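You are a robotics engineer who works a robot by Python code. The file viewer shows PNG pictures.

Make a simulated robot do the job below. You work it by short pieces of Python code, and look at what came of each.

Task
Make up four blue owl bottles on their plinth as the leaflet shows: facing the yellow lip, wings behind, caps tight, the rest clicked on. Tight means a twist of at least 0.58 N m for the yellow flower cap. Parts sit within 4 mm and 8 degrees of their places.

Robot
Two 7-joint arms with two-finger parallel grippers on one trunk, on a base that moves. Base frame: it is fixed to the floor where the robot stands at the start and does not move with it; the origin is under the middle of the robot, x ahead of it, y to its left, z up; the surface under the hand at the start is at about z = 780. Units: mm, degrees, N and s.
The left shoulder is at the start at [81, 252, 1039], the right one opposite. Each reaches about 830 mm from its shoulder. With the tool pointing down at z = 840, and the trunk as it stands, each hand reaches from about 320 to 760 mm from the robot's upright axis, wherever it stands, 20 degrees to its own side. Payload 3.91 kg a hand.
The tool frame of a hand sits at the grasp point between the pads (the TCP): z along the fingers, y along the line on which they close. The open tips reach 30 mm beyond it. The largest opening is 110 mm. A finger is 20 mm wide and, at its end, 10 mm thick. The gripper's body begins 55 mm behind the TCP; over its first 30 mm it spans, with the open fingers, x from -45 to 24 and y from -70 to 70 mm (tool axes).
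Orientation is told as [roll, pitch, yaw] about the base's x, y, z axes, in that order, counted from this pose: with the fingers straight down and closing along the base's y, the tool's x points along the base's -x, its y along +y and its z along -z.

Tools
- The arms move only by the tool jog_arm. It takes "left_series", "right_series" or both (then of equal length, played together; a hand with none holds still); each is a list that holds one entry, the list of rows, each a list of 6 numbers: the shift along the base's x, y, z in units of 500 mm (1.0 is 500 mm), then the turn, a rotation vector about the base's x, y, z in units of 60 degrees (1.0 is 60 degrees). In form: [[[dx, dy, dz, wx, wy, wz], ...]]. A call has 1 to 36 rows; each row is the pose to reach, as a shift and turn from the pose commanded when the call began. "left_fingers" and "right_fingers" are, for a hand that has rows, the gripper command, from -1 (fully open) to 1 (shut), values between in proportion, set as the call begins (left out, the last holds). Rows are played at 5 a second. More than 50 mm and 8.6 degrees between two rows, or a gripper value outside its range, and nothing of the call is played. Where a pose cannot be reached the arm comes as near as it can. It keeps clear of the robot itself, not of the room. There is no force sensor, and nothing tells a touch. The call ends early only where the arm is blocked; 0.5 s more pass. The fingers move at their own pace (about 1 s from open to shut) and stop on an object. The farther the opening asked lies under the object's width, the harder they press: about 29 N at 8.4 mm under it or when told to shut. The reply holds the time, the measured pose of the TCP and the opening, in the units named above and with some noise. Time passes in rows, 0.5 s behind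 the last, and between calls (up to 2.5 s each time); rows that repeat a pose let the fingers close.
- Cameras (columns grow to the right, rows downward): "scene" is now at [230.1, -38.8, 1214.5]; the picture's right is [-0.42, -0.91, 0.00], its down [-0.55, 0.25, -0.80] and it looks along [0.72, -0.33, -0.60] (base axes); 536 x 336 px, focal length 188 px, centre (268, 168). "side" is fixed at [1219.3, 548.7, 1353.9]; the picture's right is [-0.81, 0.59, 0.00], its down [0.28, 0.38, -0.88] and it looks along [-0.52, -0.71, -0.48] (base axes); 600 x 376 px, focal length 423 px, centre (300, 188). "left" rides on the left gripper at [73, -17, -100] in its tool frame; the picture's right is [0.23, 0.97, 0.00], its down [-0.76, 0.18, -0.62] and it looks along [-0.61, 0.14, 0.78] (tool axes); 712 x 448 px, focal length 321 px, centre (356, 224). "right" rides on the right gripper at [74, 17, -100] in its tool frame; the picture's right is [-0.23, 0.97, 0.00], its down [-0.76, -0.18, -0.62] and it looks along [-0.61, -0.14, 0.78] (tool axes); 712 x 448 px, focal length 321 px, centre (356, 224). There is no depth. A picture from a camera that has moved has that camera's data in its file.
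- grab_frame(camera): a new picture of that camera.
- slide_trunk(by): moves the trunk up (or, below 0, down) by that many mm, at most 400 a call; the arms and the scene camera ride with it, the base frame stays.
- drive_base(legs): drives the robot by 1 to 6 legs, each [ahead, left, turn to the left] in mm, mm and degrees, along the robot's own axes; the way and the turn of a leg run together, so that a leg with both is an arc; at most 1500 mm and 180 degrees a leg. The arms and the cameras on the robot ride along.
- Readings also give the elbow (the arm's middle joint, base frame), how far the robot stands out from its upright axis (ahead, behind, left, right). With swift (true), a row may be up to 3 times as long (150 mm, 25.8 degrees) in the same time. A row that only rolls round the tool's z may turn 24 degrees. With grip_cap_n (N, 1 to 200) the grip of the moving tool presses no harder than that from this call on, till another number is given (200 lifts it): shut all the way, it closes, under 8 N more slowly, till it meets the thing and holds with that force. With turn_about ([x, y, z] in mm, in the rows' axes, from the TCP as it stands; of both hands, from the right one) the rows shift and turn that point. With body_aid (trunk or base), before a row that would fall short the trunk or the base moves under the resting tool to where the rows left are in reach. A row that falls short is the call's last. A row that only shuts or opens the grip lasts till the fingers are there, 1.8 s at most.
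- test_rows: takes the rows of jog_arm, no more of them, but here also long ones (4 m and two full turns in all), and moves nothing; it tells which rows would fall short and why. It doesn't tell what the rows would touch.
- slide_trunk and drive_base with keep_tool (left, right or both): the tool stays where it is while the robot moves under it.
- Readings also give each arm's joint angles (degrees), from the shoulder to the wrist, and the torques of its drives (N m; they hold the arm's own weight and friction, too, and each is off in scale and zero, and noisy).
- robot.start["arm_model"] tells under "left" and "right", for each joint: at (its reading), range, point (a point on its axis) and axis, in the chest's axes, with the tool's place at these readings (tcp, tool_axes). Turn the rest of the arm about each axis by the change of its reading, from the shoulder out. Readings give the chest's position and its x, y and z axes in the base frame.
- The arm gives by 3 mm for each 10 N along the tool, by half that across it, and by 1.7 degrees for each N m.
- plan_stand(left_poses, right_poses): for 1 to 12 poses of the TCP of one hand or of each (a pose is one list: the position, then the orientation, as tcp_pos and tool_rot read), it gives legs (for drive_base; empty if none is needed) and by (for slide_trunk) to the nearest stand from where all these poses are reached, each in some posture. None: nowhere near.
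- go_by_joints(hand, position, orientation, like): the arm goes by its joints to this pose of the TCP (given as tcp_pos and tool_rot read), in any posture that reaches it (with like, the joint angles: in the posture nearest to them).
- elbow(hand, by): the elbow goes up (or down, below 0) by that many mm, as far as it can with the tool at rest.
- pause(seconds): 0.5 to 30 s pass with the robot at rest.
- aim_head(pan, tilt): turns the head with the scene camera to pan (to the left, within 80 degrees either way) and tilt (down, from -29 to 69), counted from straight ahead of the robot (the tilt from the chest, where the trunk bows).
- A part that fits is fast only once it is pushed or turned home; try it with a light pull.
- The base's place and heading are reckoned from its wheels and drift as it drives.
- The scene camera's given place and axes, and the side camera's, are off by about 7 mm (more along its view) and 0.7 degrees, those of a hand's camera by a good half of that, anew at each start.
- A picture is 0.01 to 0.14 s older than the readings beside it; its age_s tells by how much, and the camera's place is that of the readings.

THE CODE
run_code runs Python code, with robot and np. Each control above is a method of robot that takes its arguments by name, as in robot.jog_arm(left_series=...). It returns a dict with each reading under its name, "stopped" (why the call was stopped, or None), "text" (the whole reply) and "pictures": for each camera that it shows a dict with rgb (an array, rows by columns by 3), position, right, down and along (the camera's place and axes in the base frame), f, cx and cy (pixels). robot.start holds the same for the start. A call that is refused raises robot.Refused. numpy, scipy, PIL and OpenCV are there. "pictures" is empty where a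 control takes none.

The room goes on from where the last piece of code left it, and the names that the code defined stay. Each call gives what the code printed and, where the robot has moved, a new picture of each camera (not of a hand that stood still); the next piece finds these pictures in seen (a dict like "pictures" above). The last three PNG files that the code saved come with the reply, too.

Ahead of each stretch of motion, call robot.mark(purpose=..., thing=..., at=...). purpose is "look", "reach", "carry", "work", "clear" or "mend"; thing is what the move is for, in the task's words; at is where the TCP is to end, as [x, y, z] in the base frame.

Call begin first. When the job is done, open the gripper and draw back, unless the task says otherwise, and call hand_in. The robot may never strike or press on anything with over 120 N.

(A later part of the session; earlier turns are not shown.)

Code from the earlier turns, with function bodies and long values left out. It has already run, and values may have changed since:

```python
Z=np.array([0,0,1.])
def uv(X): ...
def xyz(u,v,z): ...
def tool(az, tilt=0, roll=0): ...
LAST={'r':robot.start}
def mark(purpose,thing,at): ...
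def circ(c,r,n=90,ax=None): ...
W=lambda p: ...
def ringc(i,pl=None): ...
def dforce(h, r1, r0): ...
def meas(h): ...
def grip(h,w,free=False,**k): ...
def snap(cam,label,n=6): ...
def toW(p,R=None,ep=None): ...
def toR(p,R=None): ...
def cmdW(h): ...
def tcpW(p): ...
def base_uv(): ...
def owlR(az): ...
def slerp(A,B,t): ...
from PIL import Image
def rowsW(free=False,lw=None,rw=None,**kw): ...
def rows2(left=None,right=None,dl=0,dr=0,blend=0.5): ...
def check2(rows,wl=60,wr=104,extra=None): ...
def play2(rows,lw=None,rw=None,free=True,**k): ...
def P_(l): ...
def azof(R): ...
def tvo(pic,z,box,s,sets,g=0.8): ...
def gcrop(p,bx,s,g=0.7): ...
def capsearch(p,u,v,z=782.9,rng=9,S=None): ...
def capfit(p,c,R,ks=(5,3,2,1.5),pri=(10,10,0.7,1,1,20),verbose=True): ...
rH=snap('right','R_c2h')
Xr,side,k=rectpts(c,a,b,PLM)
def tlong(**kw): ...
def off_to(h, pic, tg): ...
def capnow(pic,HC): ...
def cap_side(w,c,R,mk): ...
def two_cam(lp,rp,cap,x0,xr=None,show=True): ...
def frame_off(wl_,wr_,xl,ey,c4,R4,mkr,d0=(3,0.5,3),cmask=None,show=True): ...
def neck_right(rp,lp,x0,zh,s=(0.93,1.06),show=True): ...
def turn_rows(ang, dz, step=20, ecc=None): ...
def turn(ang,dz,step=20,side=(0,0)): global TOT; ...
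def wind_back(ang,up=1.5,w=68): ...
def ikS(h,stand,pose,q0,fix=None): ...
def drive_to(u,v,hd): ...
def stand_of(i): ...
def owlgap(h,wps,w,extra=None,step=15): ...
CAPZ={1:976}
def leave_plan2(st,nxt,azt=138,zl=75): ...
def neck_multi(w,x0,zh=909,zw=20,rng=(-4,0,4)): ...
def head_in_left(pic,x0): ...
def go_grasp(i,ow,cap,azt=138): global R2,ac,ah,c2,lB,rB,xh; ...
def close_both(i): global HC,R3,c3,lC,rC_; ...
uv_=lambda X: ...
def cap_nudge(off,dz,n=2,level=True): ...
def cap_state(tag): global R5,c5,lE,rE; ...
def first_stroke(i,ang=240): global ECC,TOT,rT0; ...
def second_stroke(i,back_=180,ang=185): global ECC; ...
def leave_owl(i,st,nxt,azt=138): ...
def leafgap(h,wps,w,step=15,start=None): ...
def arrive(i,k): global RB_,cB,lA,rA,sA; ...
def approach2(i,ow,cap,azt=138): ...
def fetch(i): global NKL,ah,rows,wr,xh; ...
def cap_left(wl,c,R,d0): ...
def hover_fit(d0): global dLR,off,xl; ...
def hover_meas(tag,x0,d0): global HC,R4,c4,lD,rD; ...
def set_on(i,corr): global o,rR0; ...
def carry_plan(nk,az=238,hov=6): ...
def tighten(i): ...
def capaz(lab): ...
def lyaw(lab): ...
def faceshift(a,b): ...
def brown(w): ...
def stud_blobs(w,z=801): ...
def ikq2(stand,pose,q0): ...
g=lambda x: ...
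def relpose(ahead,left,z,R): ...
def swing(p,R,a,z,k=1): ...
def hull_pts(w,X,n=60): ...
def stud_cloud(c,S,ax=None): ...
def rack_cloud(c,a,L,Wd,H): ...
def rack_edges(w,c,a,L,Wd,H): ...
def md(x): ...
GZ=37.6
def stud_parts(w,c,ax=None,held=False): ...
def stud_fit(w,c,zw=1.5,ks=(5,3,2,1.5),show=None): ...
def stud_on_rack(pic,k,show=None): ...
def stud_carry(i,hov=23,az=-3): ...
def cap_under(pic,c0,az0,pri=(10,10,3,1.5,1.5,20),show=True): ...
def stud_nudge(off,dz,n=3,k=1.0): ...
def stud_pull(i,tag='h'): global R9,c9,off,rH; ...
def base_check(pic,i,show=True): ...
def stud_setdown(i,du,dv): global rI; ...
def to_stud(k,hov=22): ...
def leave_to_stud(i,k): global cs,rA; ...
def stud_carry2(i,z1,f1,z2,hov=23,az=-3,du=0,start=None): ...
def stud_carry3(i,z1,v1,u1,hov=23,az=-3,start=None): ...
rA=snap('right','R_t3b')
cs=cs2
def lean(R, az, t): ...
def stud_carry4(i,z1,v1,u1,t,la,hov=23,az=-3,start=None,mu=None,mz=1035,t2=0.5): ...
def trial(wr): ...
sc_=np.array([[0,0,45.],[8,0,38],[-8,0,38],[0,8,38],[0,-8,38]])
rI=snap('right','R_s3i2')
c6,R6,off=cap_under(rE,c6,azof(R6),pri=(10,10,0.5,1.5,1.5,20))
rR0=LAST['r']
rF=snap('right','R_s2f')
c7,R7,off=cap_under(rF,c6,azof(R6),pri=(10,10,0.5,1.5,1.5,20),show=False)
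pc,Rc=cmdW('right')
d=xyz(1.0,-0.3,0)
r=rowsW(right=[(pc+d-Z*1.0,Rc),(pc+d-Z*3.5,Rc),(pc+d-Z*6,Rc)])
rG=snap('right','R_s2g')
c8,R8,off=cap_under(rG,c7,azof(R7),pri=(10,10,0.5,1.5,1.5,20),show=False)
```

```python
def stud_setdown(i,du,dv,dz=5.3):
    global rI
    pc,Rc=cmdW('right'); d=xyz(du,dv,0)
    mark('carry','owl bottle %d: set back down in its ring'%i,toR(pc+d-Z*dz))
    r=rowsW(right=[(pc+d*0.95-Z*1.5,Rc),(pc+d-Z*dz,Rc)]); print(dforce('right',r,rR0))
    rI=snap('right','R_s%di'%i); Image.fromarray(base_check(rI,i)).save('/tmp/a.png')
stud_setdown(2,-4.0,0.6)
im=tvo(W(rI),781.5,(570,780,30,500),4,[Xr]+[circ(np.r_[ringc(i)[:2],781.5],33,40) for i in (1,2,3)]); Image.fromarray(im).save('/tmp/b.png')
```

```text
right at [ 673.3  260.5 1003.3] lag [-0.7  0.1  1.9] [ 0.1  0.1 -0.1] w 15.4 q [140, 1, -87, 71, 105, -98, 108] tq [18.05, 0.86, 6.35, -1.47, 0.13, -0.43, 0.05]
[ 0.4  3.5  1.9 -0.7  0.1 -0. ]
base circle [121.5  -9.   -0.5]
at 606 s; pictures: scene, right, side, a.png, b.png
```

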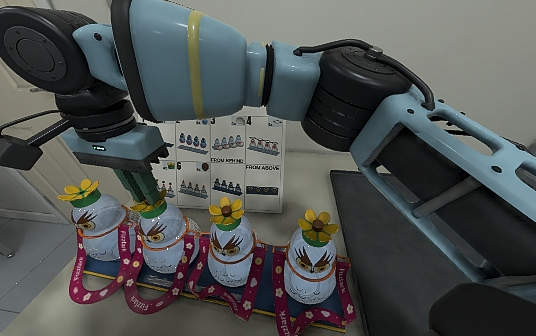

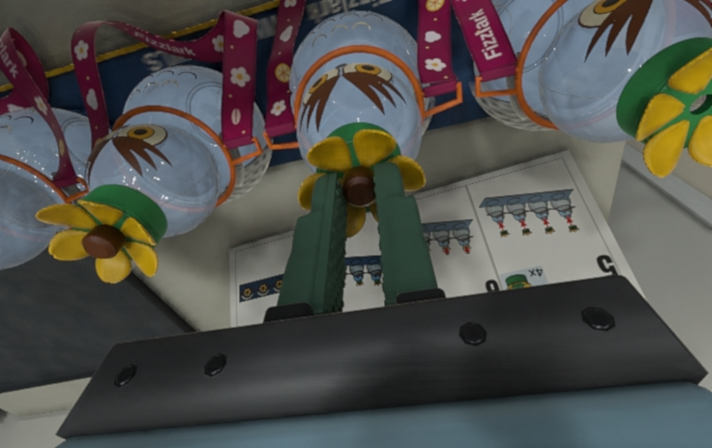

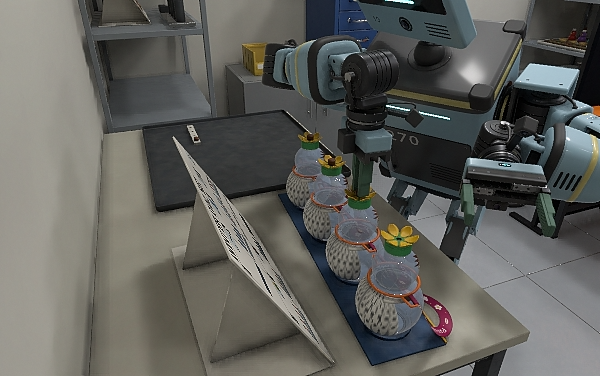

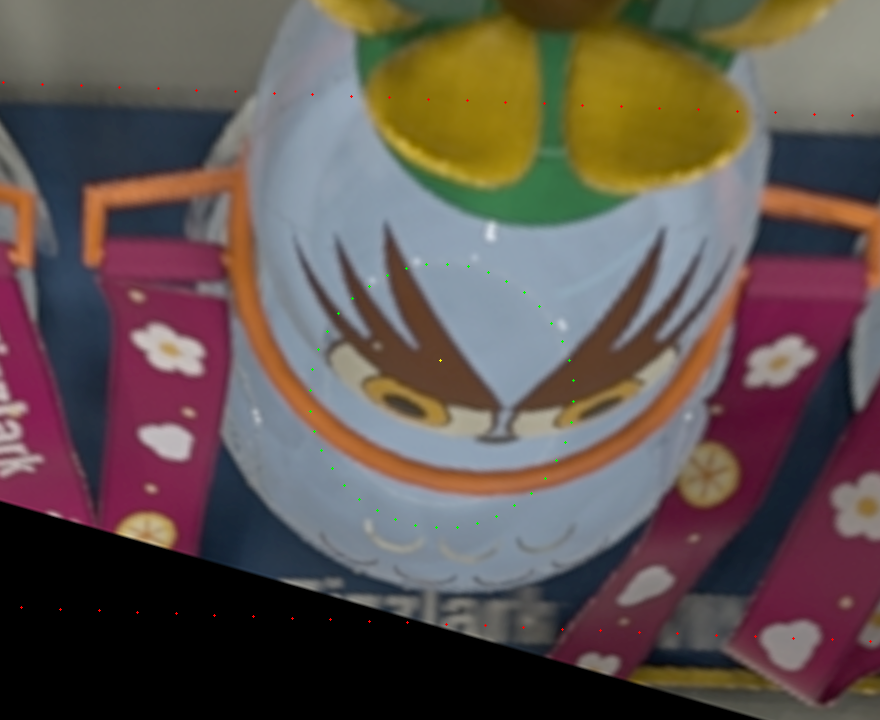

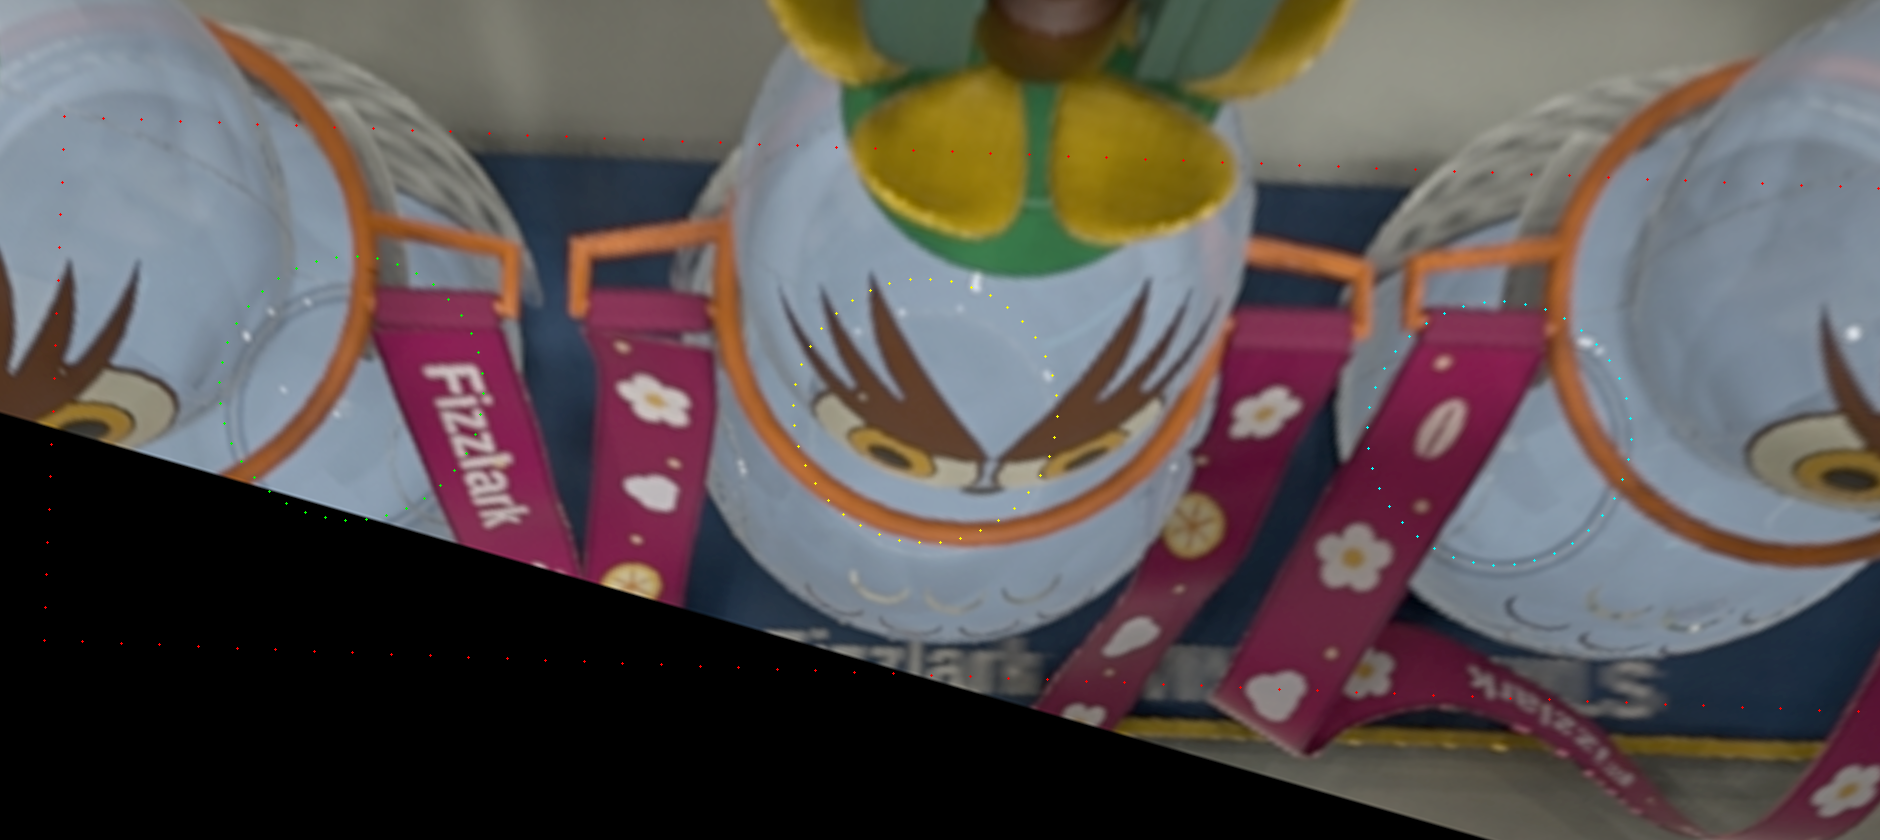

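```python
CAPZ[2]=977
leave_to_stud(2,1)
Image.fromarray(base_check(P_('R_s2j'),2)).save('/tmp/c.png')
p,Rt=tcpW(rA); print(np.round(Rt.T@(cs-p),1))
for k in ('R_t3a','R_t2a'):
    pp=P_(k); p_,R_=tcpW(pp); print(k,uv(p_))
```

```text
right at [ 673.2  258.5 1018.4] lag [-0.8 -1.9  0.9] [-0.   0.1 -0.1] w 20.3 q [141, 1, -86, 70, 106, -100, 107] tq [18.7, 1.75, 6.8, -0.82, 0.28, -0.5, 0.11]
every row is in reach
  right at [ 869.7 -547.4  853.5] lag [-1.1 -1.   1.3] [0.2 0.1 0.1] w 32.6 q [128, 108, -93, 82, 89, -92, 4] tq [-0.1, -3.27, 6.56, 1.52, 0.05, -0.28, 0.07]
fit n 51 med 0.25 inl 0.84
stud 1 [ 885.1 -536.   792.6]
base circle [301.7  -5.5  -3. ]
[-0.7 -0.4 60.6]
R_t3a [ 887.9 -627.3  851.4]
R_t2a [ 887.9 -581.1  852.3]
at 613 s; pictures: scene, right, side, b.png, c.png
```

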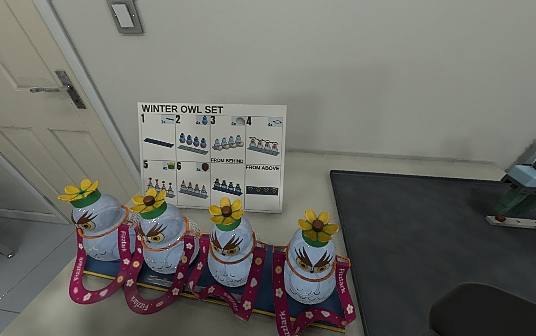

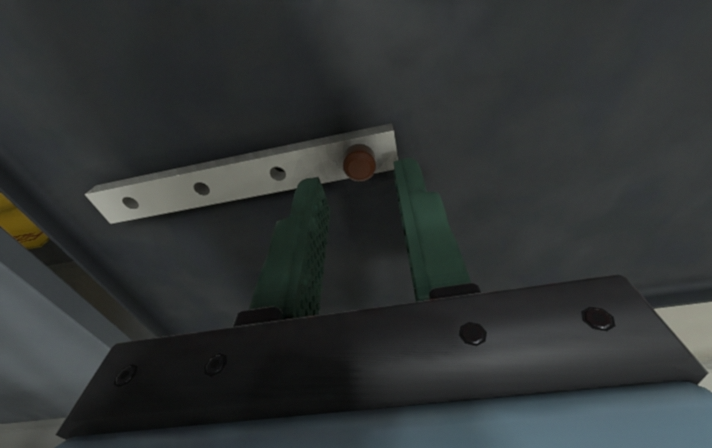

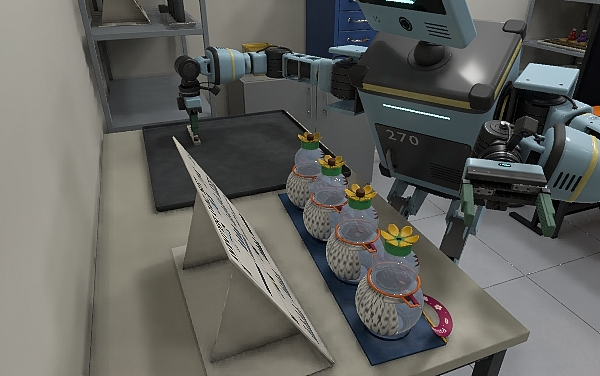

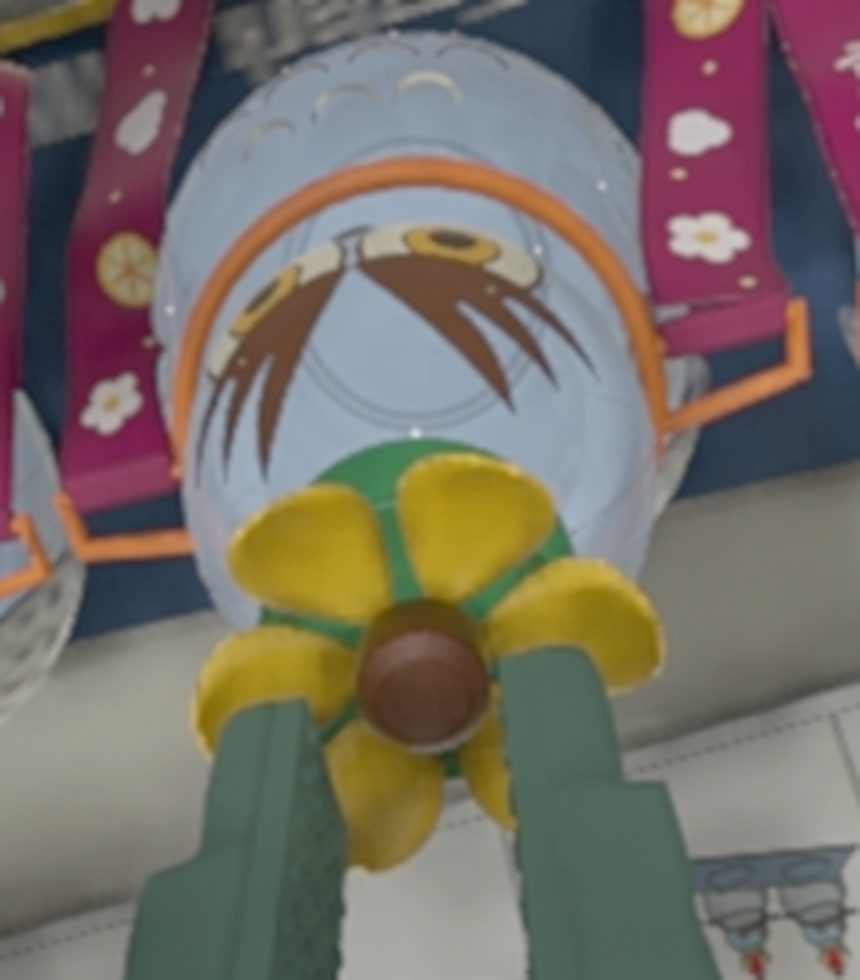

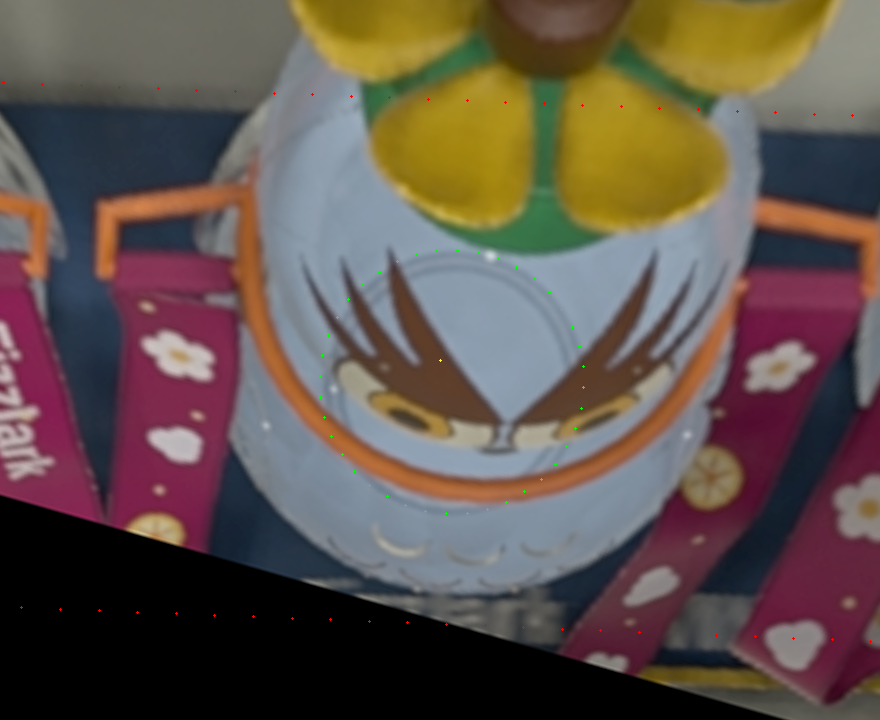

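```python
gp,gR=off_to('right',rA,(cs+Z*GZ,tool(2))); gp=0.4*gp+0.6*(cs+Z*GZ)
mark('reach','brown stud for owl bottle 1',toR(gp))
r=play2(rows2(None,[(gp,gR,12)]))
rB=snap('right','R_t1c'); w=W(rB); c2=stud_fit(w,cs,zw=6,show='/tmp/a.png'); p,Rt=tcpW(rB); loc=Rt.T@(c2-p); print(uv(c2),np.round(loc,1))
```

```text
right at [ 871.4 -547.   829.8] lag [ 0.6  0.1 -0.2] [-0.2  0.1  0.1] w 32.6 q [129, 108, -97, 82, 88, -88, 5] tq [0.18, -3.49, 7.1, 1.03, 0.16, -0.4, 0.04]
fit n 48 med 0.26 inl 0.81
[ 886.3 -536.   792.6] [-0.5 -0.2 37.2]
at 614 s; pictures: scene, right, side, a.png
```

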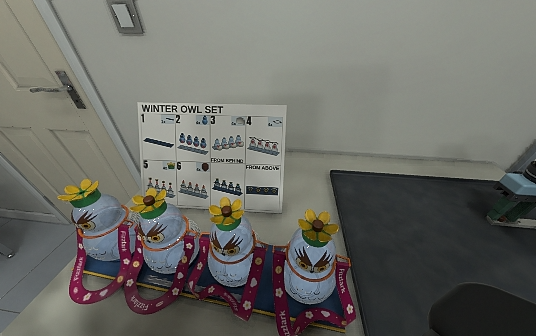

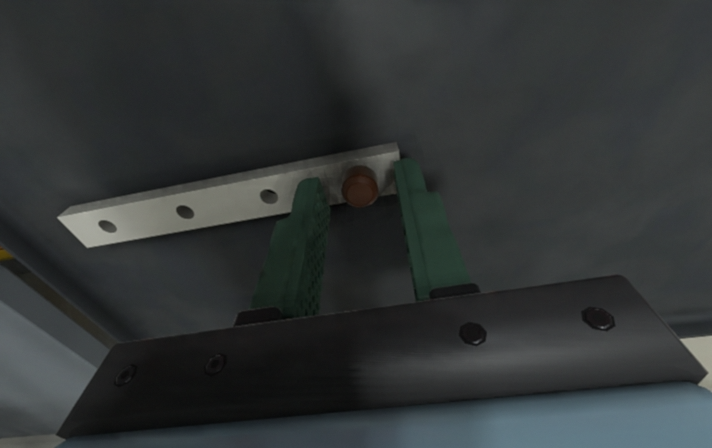

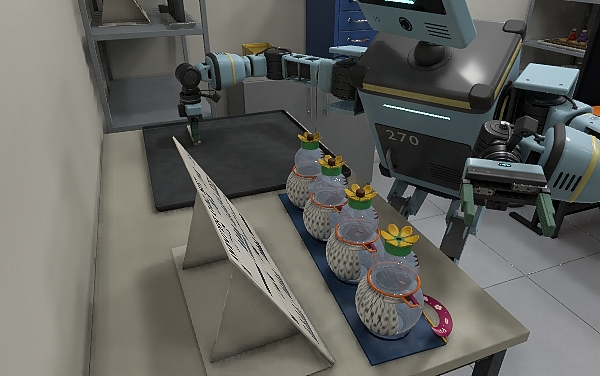

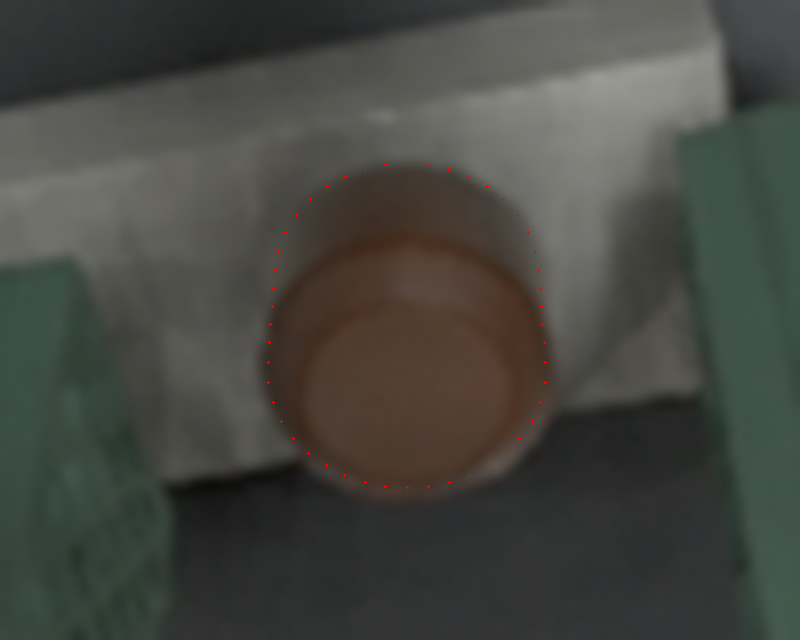

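```python
grip('right',0)
rC=snap('right','R_t1d'); w=W(rC); p,Rt=tcpW(rC); c3=stud_fit(w,c2,zw=6,show='/tmp/a.png'); AS=Rt.T@(c3-p); print(uv(c3),np.round(AS,1))
c1,R1c,_=None,None,None
w=W(P_('R_s2d')); b=capsearch(w,678,411,z=944.5,rng=6); c1,R1c=capfit(w,xyz(b[1],b[2],944.5),owlR(b[3]),pri=(10,10,0.5,1.5,1.5,20))
p0,R0=cmdW('right'); R1=tool(-3)
wr=[(p0+Z*16,R0,8),(p0+Z*40,R0,25),(xyz(830,-320,935),slerp(R0,R1,0.4)),(xyz(770,-130,1035),slerp(R0,R1,0.8)),(xyz(677,262,1052),R1)]
n,tx=trial(wr); print(n,tx); owlgap('right',wr,16,sc_,step=40); rows=rows2(None,wr); check2(rows,92,16); print(base_uv())
```

```text
right at [ 871.3 -547.1  829.8] lag [ 0.4  0.  -0.1] [-0.1  0.1  0. ] w 15.5 q [129, 108, -97, 82, 88, -88, 5] tq [0.5, -3.58, 6.45, 1.43, 0.1, -0.5, 0.04]
fit n 48 med 0.32 inl 0.71
[ 885.9 -536.3  792.6] [-0.1 -0.5 37.2]
fit n 148 med 0.26 inl 0.82
cap [676.9 412.7 943.6] az 26.5 up [-0.2 -0.3]
25 every row is in reach
right to owls [418, 418, 412, 341, 268, 210, 157, 120, 65, 51, 28, 48, 29]
25 rows; hand-hand [826, 826, 827, 820, 789, 749, 708, 667, 626, 587, 550, 513, 476, 440, 401, 361, 321, 282, 245, 209, 176, 144, 113, 89, 84]
every row is in reach
(array([260.7, -59.7]), np.float64(32.935857574494676))
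at 615 s; pictures: scene, right, side, a.png
```

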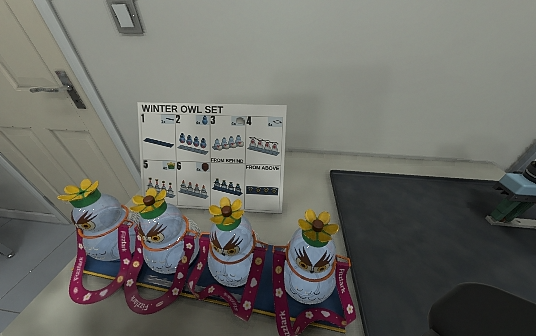

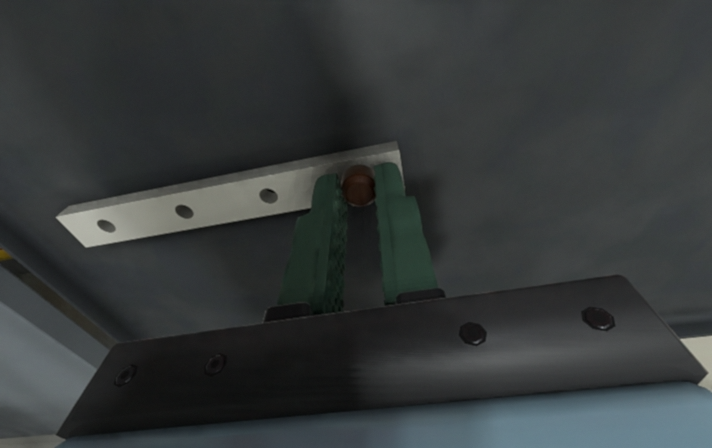

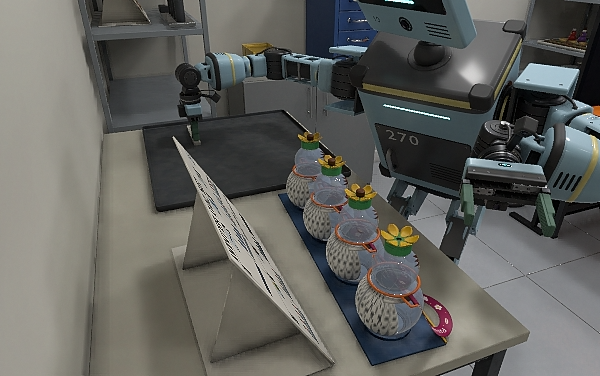

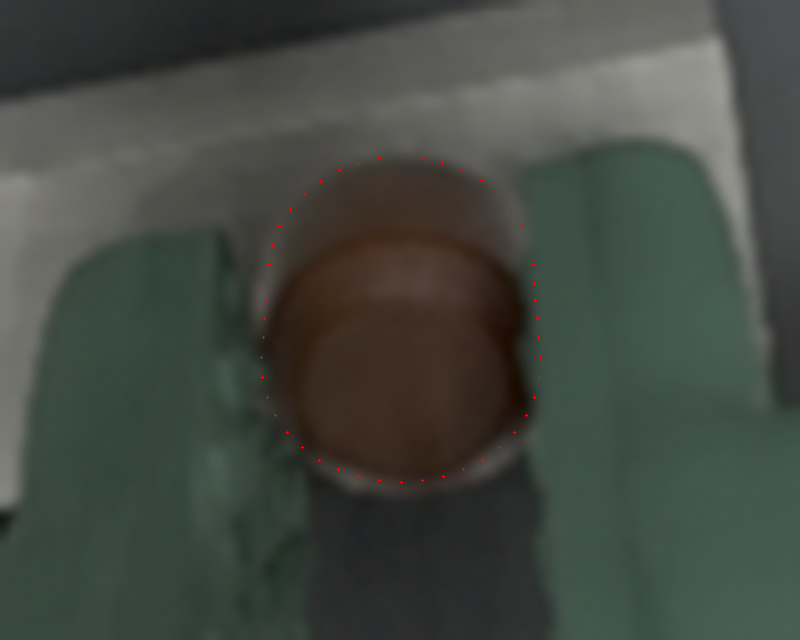

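```python
mark('carry','brown stud to the cap of owl bottle 1',toR(xyz(676.9,412.7,1052)))
r=play2(rows)
assert not r['stopped']
b,h=base_uv(); p,_=toW(*meas('right')); d=uv(c1-p)
r=drive_to(b[0]+d[0],b[1]+d[1],h)
S_=snap('scene','S_o1'); rD=snap('right','R_s1d'); print(uv(tcpW(rD)[0]))
c6,R6,off=cap_under(rD,np.r_[c1[:2],944.3],None,pri=(10,10,0.5,1.5,1.5,20))
```

```text
right at [ 680.   255.6 1049.2] lag [ 0.4  0.6 -2.8] [ 0.1 -0.2 -0.1] w 15.5 q [145, 0, -86, 66, 108, -102, 104] tq [17.71, 1.84, 6.44, -1.0, 0.17, -0.22, 0.06]
base (array([254.9,  88.1]), np.float64(32.935857574494676)) stopped None
[ 676.1  408.6 1050.7]
fit n 196 med 0.23 inl 0.91
cap [677.2 410.  944.3] az 26.3 up [-0.4  0.1]
stud underside from hole [-0.9 -1.9 51.4] tool az -3.3
at 622 s; pictures: scene, right, left, side, a.png
```

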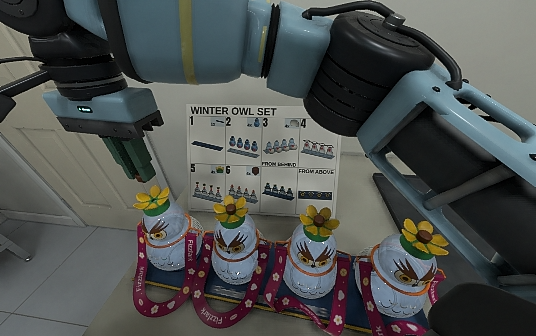

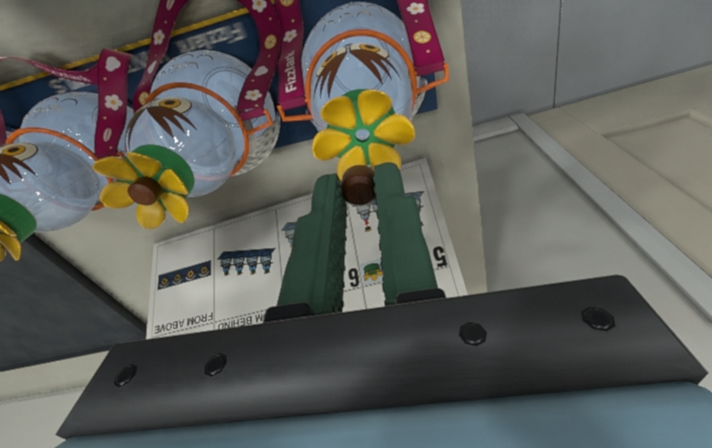

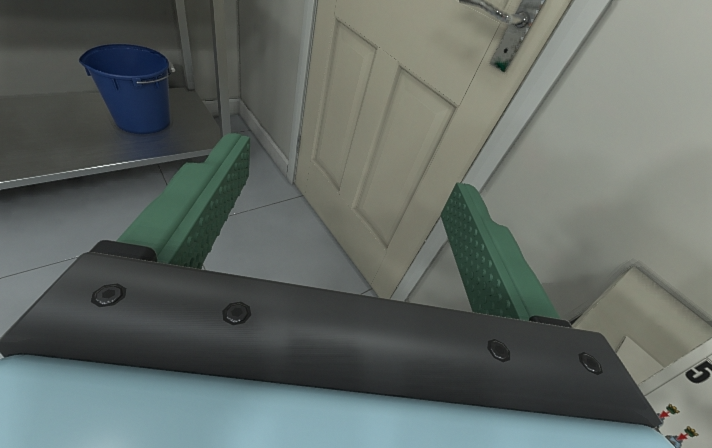

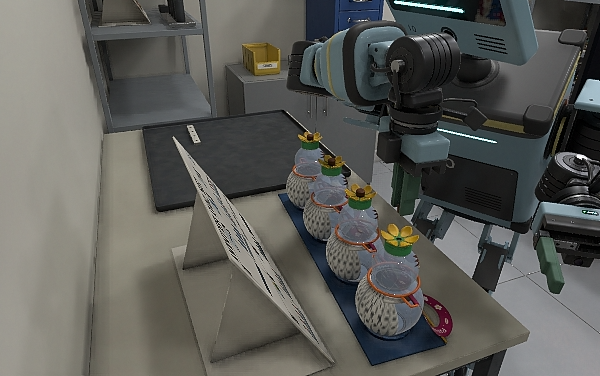

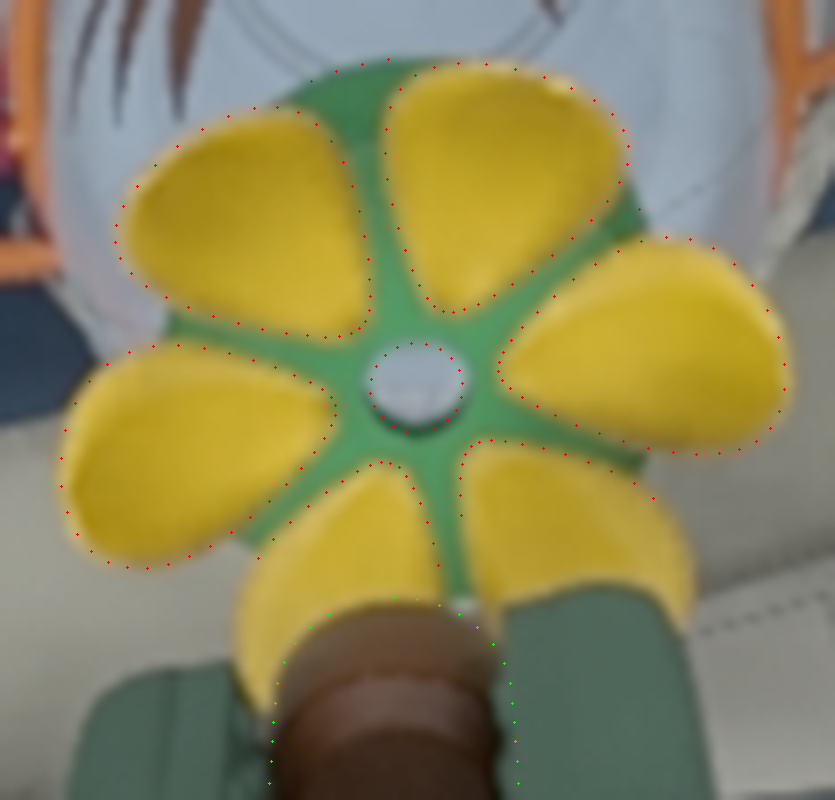

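```python
mark('carry','brown stud into the hole of the cap on owl bottle 1',toR(cmdW('right')[0]-Z*off[2]))
pc,Rc=cmdW('right'); d=-xyz(off[0],off[1],0)+xyz(0,0.5,0); dz=off[2]-10.5
rws=[(pc+d*0.6-Z*dz*0.3,Rc),(pc+d-Z*dz*0.65,Rc),(pc+d-Z*dz*0.88,Rc),(pc+d-Z*dz,Rc)]
print(tlong(right=rws))
r=rowsW(right=rws)
rE=snap('right','R_s1e'); c6,R6,off=cap_under(rE,c6,azof(R6),pri=(10,10,0.5,1.5,1.5,20))
im=tvo(W(rD),781.5,(570,780,170,560),4,[Xr]+[circ(np.r_[ringc(i)[:2],781.5],33,40) for i in (1,2)]); Image.fromarray(im).save('/tmp/b.png'); base_check(rD,1,False); base_check(rE,1,False)
```

```text
every row is in reach
  right at [ 681.8  402.7 1010. ] lag [-1.  -1.3  0.2] [-0.  0.  0.] w 15.5 q [141, 2, -87, 70, 106, -99, 106] tq [17.74, 1.22, 6.56, -1.09, 0.05, -0.28, -0.01]
fit n 81 med 0.28 inl 0.85
cap [676.5 408.7 944.4] az 26.5 up [-0.7 -0.1]
stud underside from hole [-0.3  0.6 10.7] tool az -3.2
base circle [100.6  -6.5  -2.5]
base circle [271.5  -6.5  -3. ]
at 624 s; pictures: scene, right, side, a.png, b.png
```

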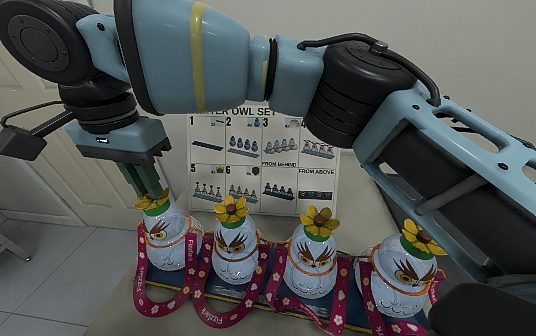

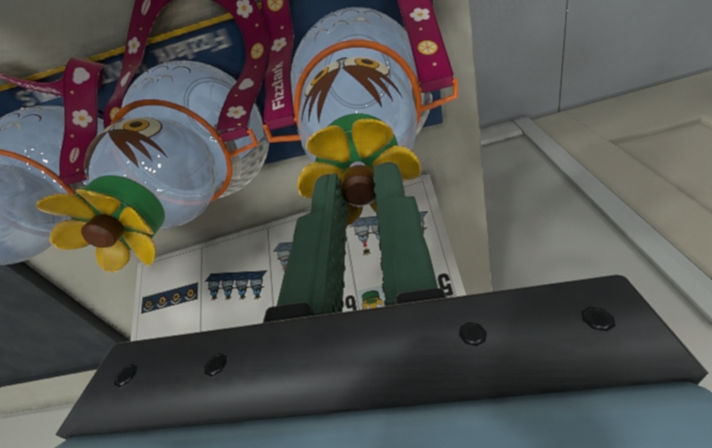

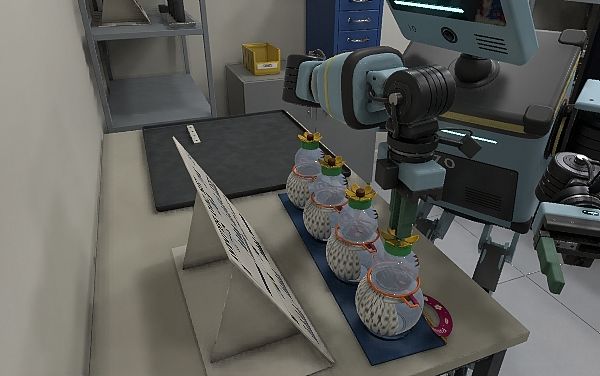

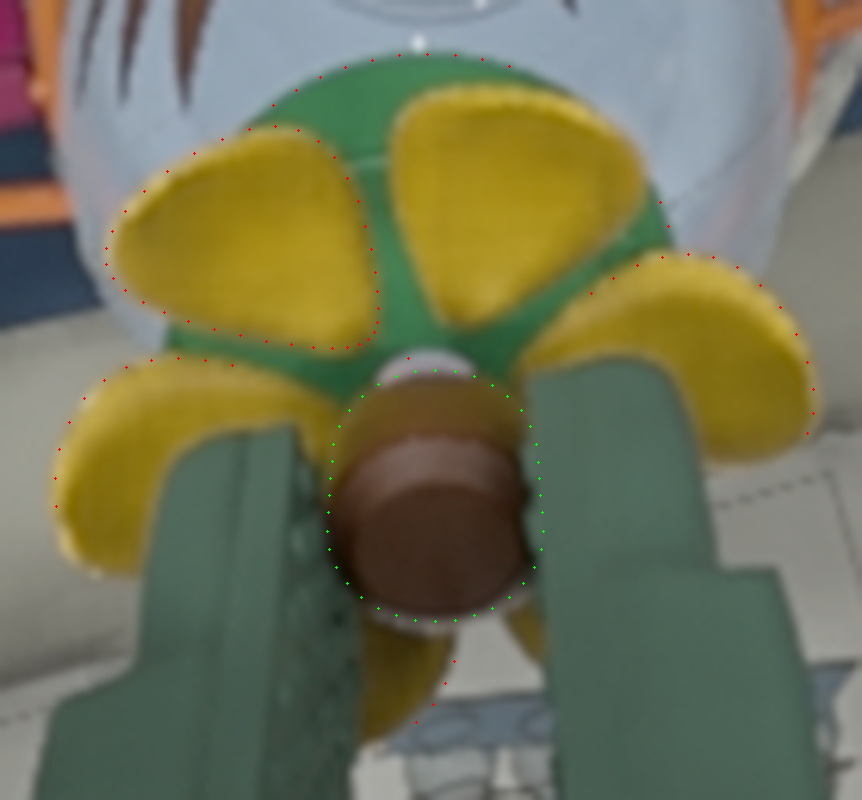

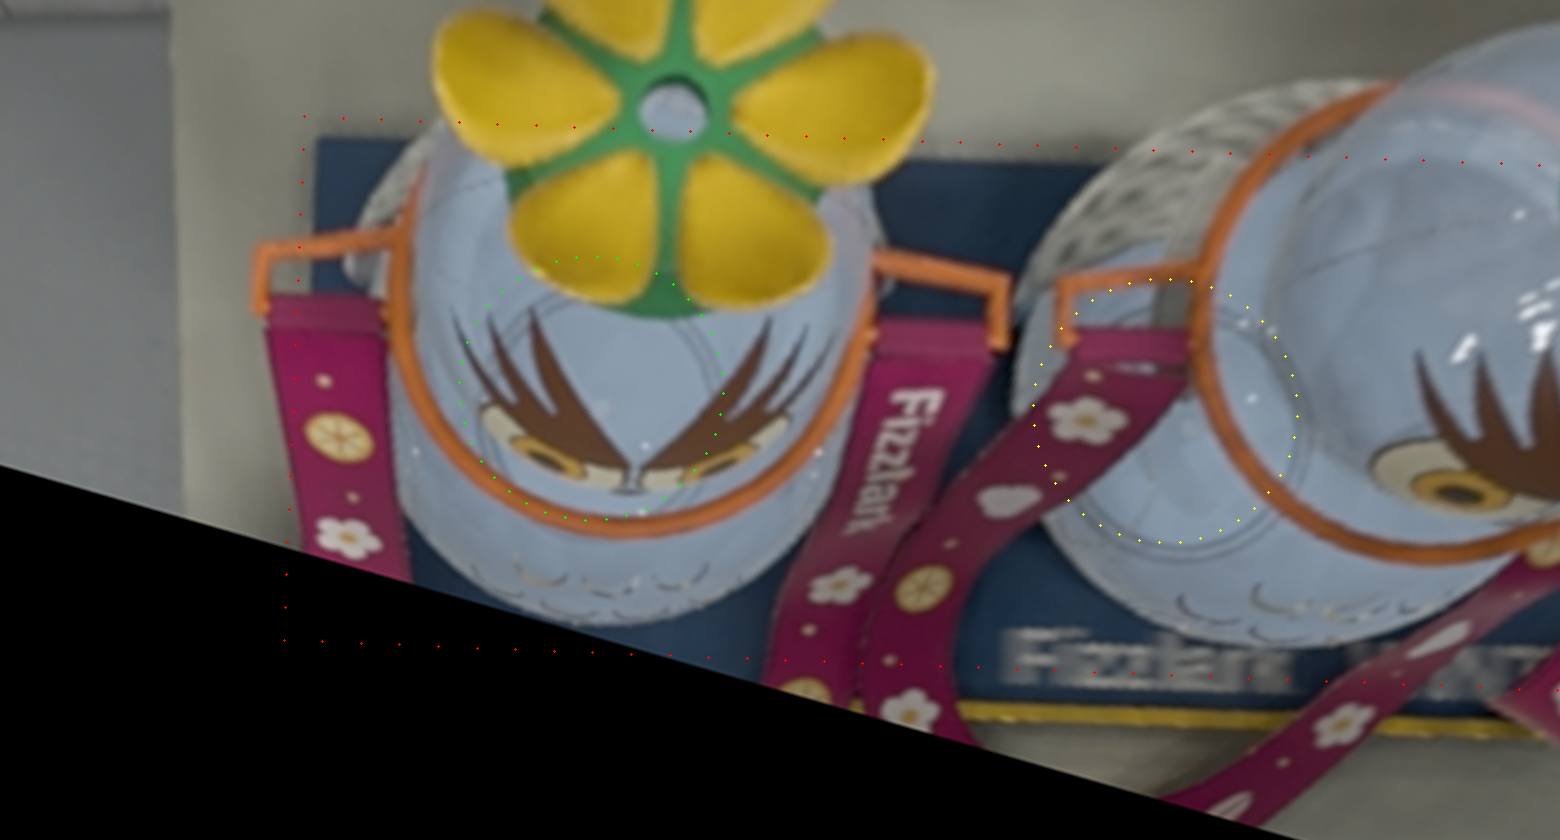

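```python
rR0=LAST['r']; r=stud_nudge(off,off[2]-0.5,k=0.6); print(dforce('right',r,rR0))
rF=snap('right','R_s1f'); c7,R7,off=cap_under(rF,c6,azof(R6),pri=(10,10,0.5,1.5,1.5,20),show=False)
Image.fromarray(np.hstack([gcrop(P_(k),(285,100,440,245),6,0.7) for k in ('R_s3g','R_s1f')])).save('/tmp/a.png')
```

```text
right at [ 681.5  402.1 1000.6] lag [-1.5 -1.5  1. ] [0.1 0.  0. ] w 15.5 q [140, 2, -88, 72, 105, -98, 107] tq [16.7, 1.91, 5.55, -0.65, 0.01, -0.41, 0.06]
[-0.  -3.3 -3.1  0.5 -0.1 -0.1]
fit n 39 med 0.24 inl 0.9
cap [676.1 409.1 944.3] az 24.6 up [0.1 0.8]
stud underside from hole [-0.4 -0.6  1.3] tool az -3.2
at 625 s; pictures: scene, right, side, a.png
```

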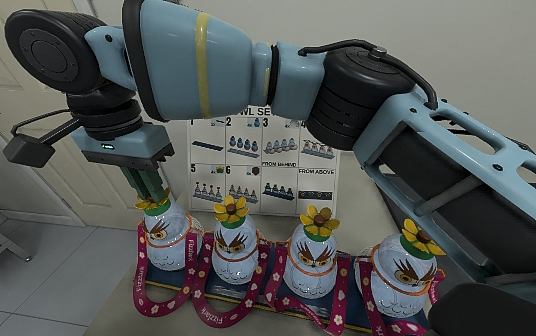

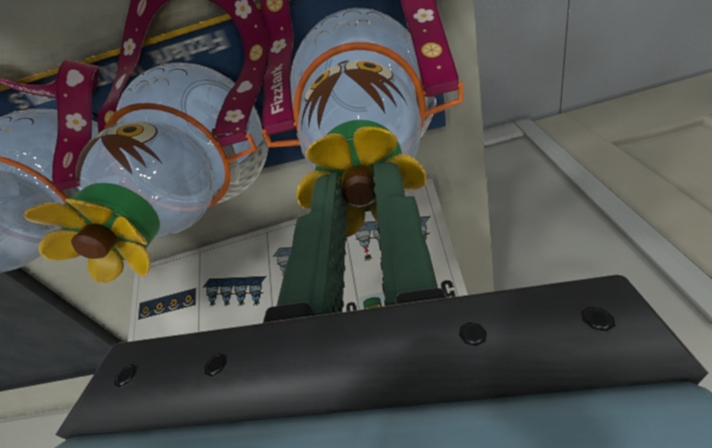

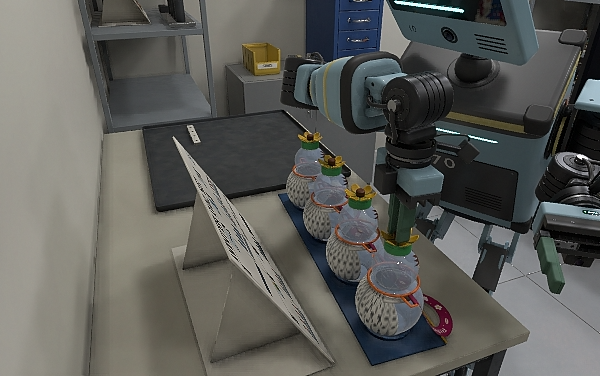

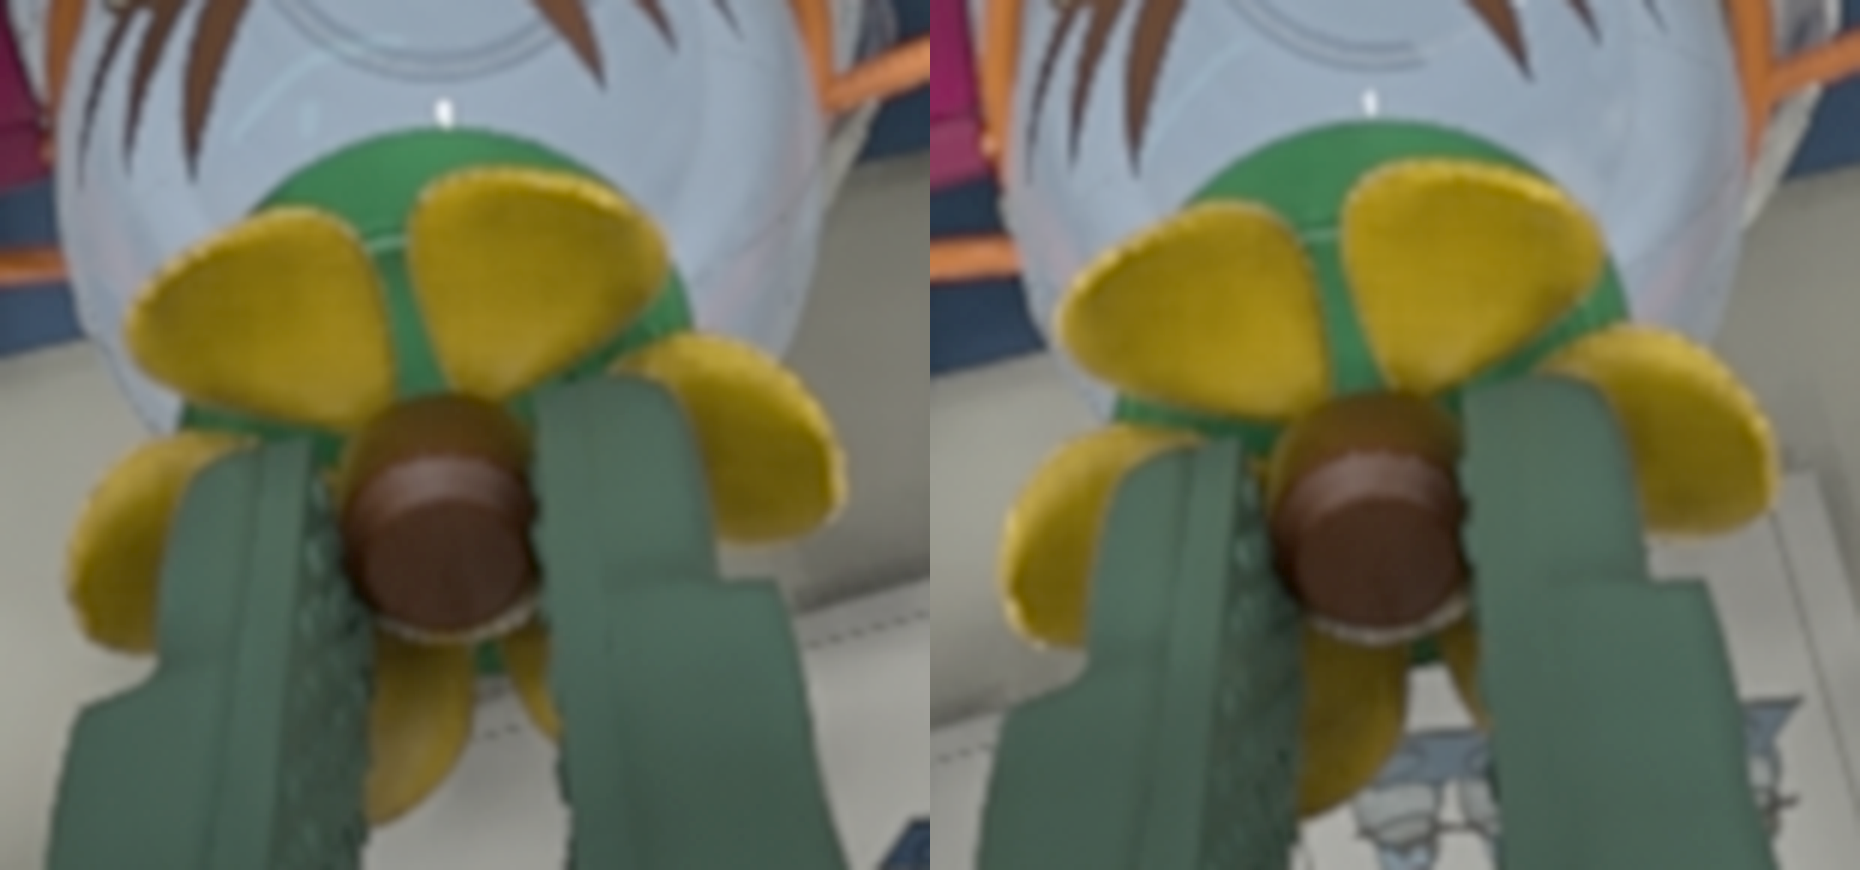

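```python
pc,Rc=cmdW('right'); d=xyz(0,0.3,0)
mark('work','brown stud: press it home on owl bottle 1',toR(pc+d-Z*8.3))
r=rowsW(right=[(pc+d-Z*4.2,Rc),(pc+d-Z*8.3,Rc)]); print(dforce('right',r,rR0))
rG=snap('right','R_s1g'); c8,R8,off=cap_under(rG,c7,azof(R7),pri=(10,10,0.5,1.5,1.5,20),show=False)
Image.fromarray(np.hstack([gcrop(P_(k),(285,100,440,245),6,0.7) for k in ('R_s3g','R_s1g')])).save('/tmp/a.png')
Image.fromarray(base_check(rG,1)).save('/tmp/b.png')
```

```text
right at [ 681.6  402.5 1000.8] lag [-1.4 -1.4  9.5] [ 0.3 -0.1  0. ] w 15.5 q [140, 2, -88, 71, 105, -98, 107] tq [10.35, -1.06, 2.31, -0.2, 0.05, -0.42, 0.04]
[ -0.2   3.  -14.8  -0.6  -0.   -0.1]
fit n 39 med 0.17 inl 0.9
cap [676.7 409.2 944.4] az 24.6 up [-0.1  0.9]
stud underside from hole [-0.7 -0.2  1.5] tool az -3.3
base circle [276.1  -6.   -2.5]
at 626 s; pictures: scene, side, a.png, b.png
```

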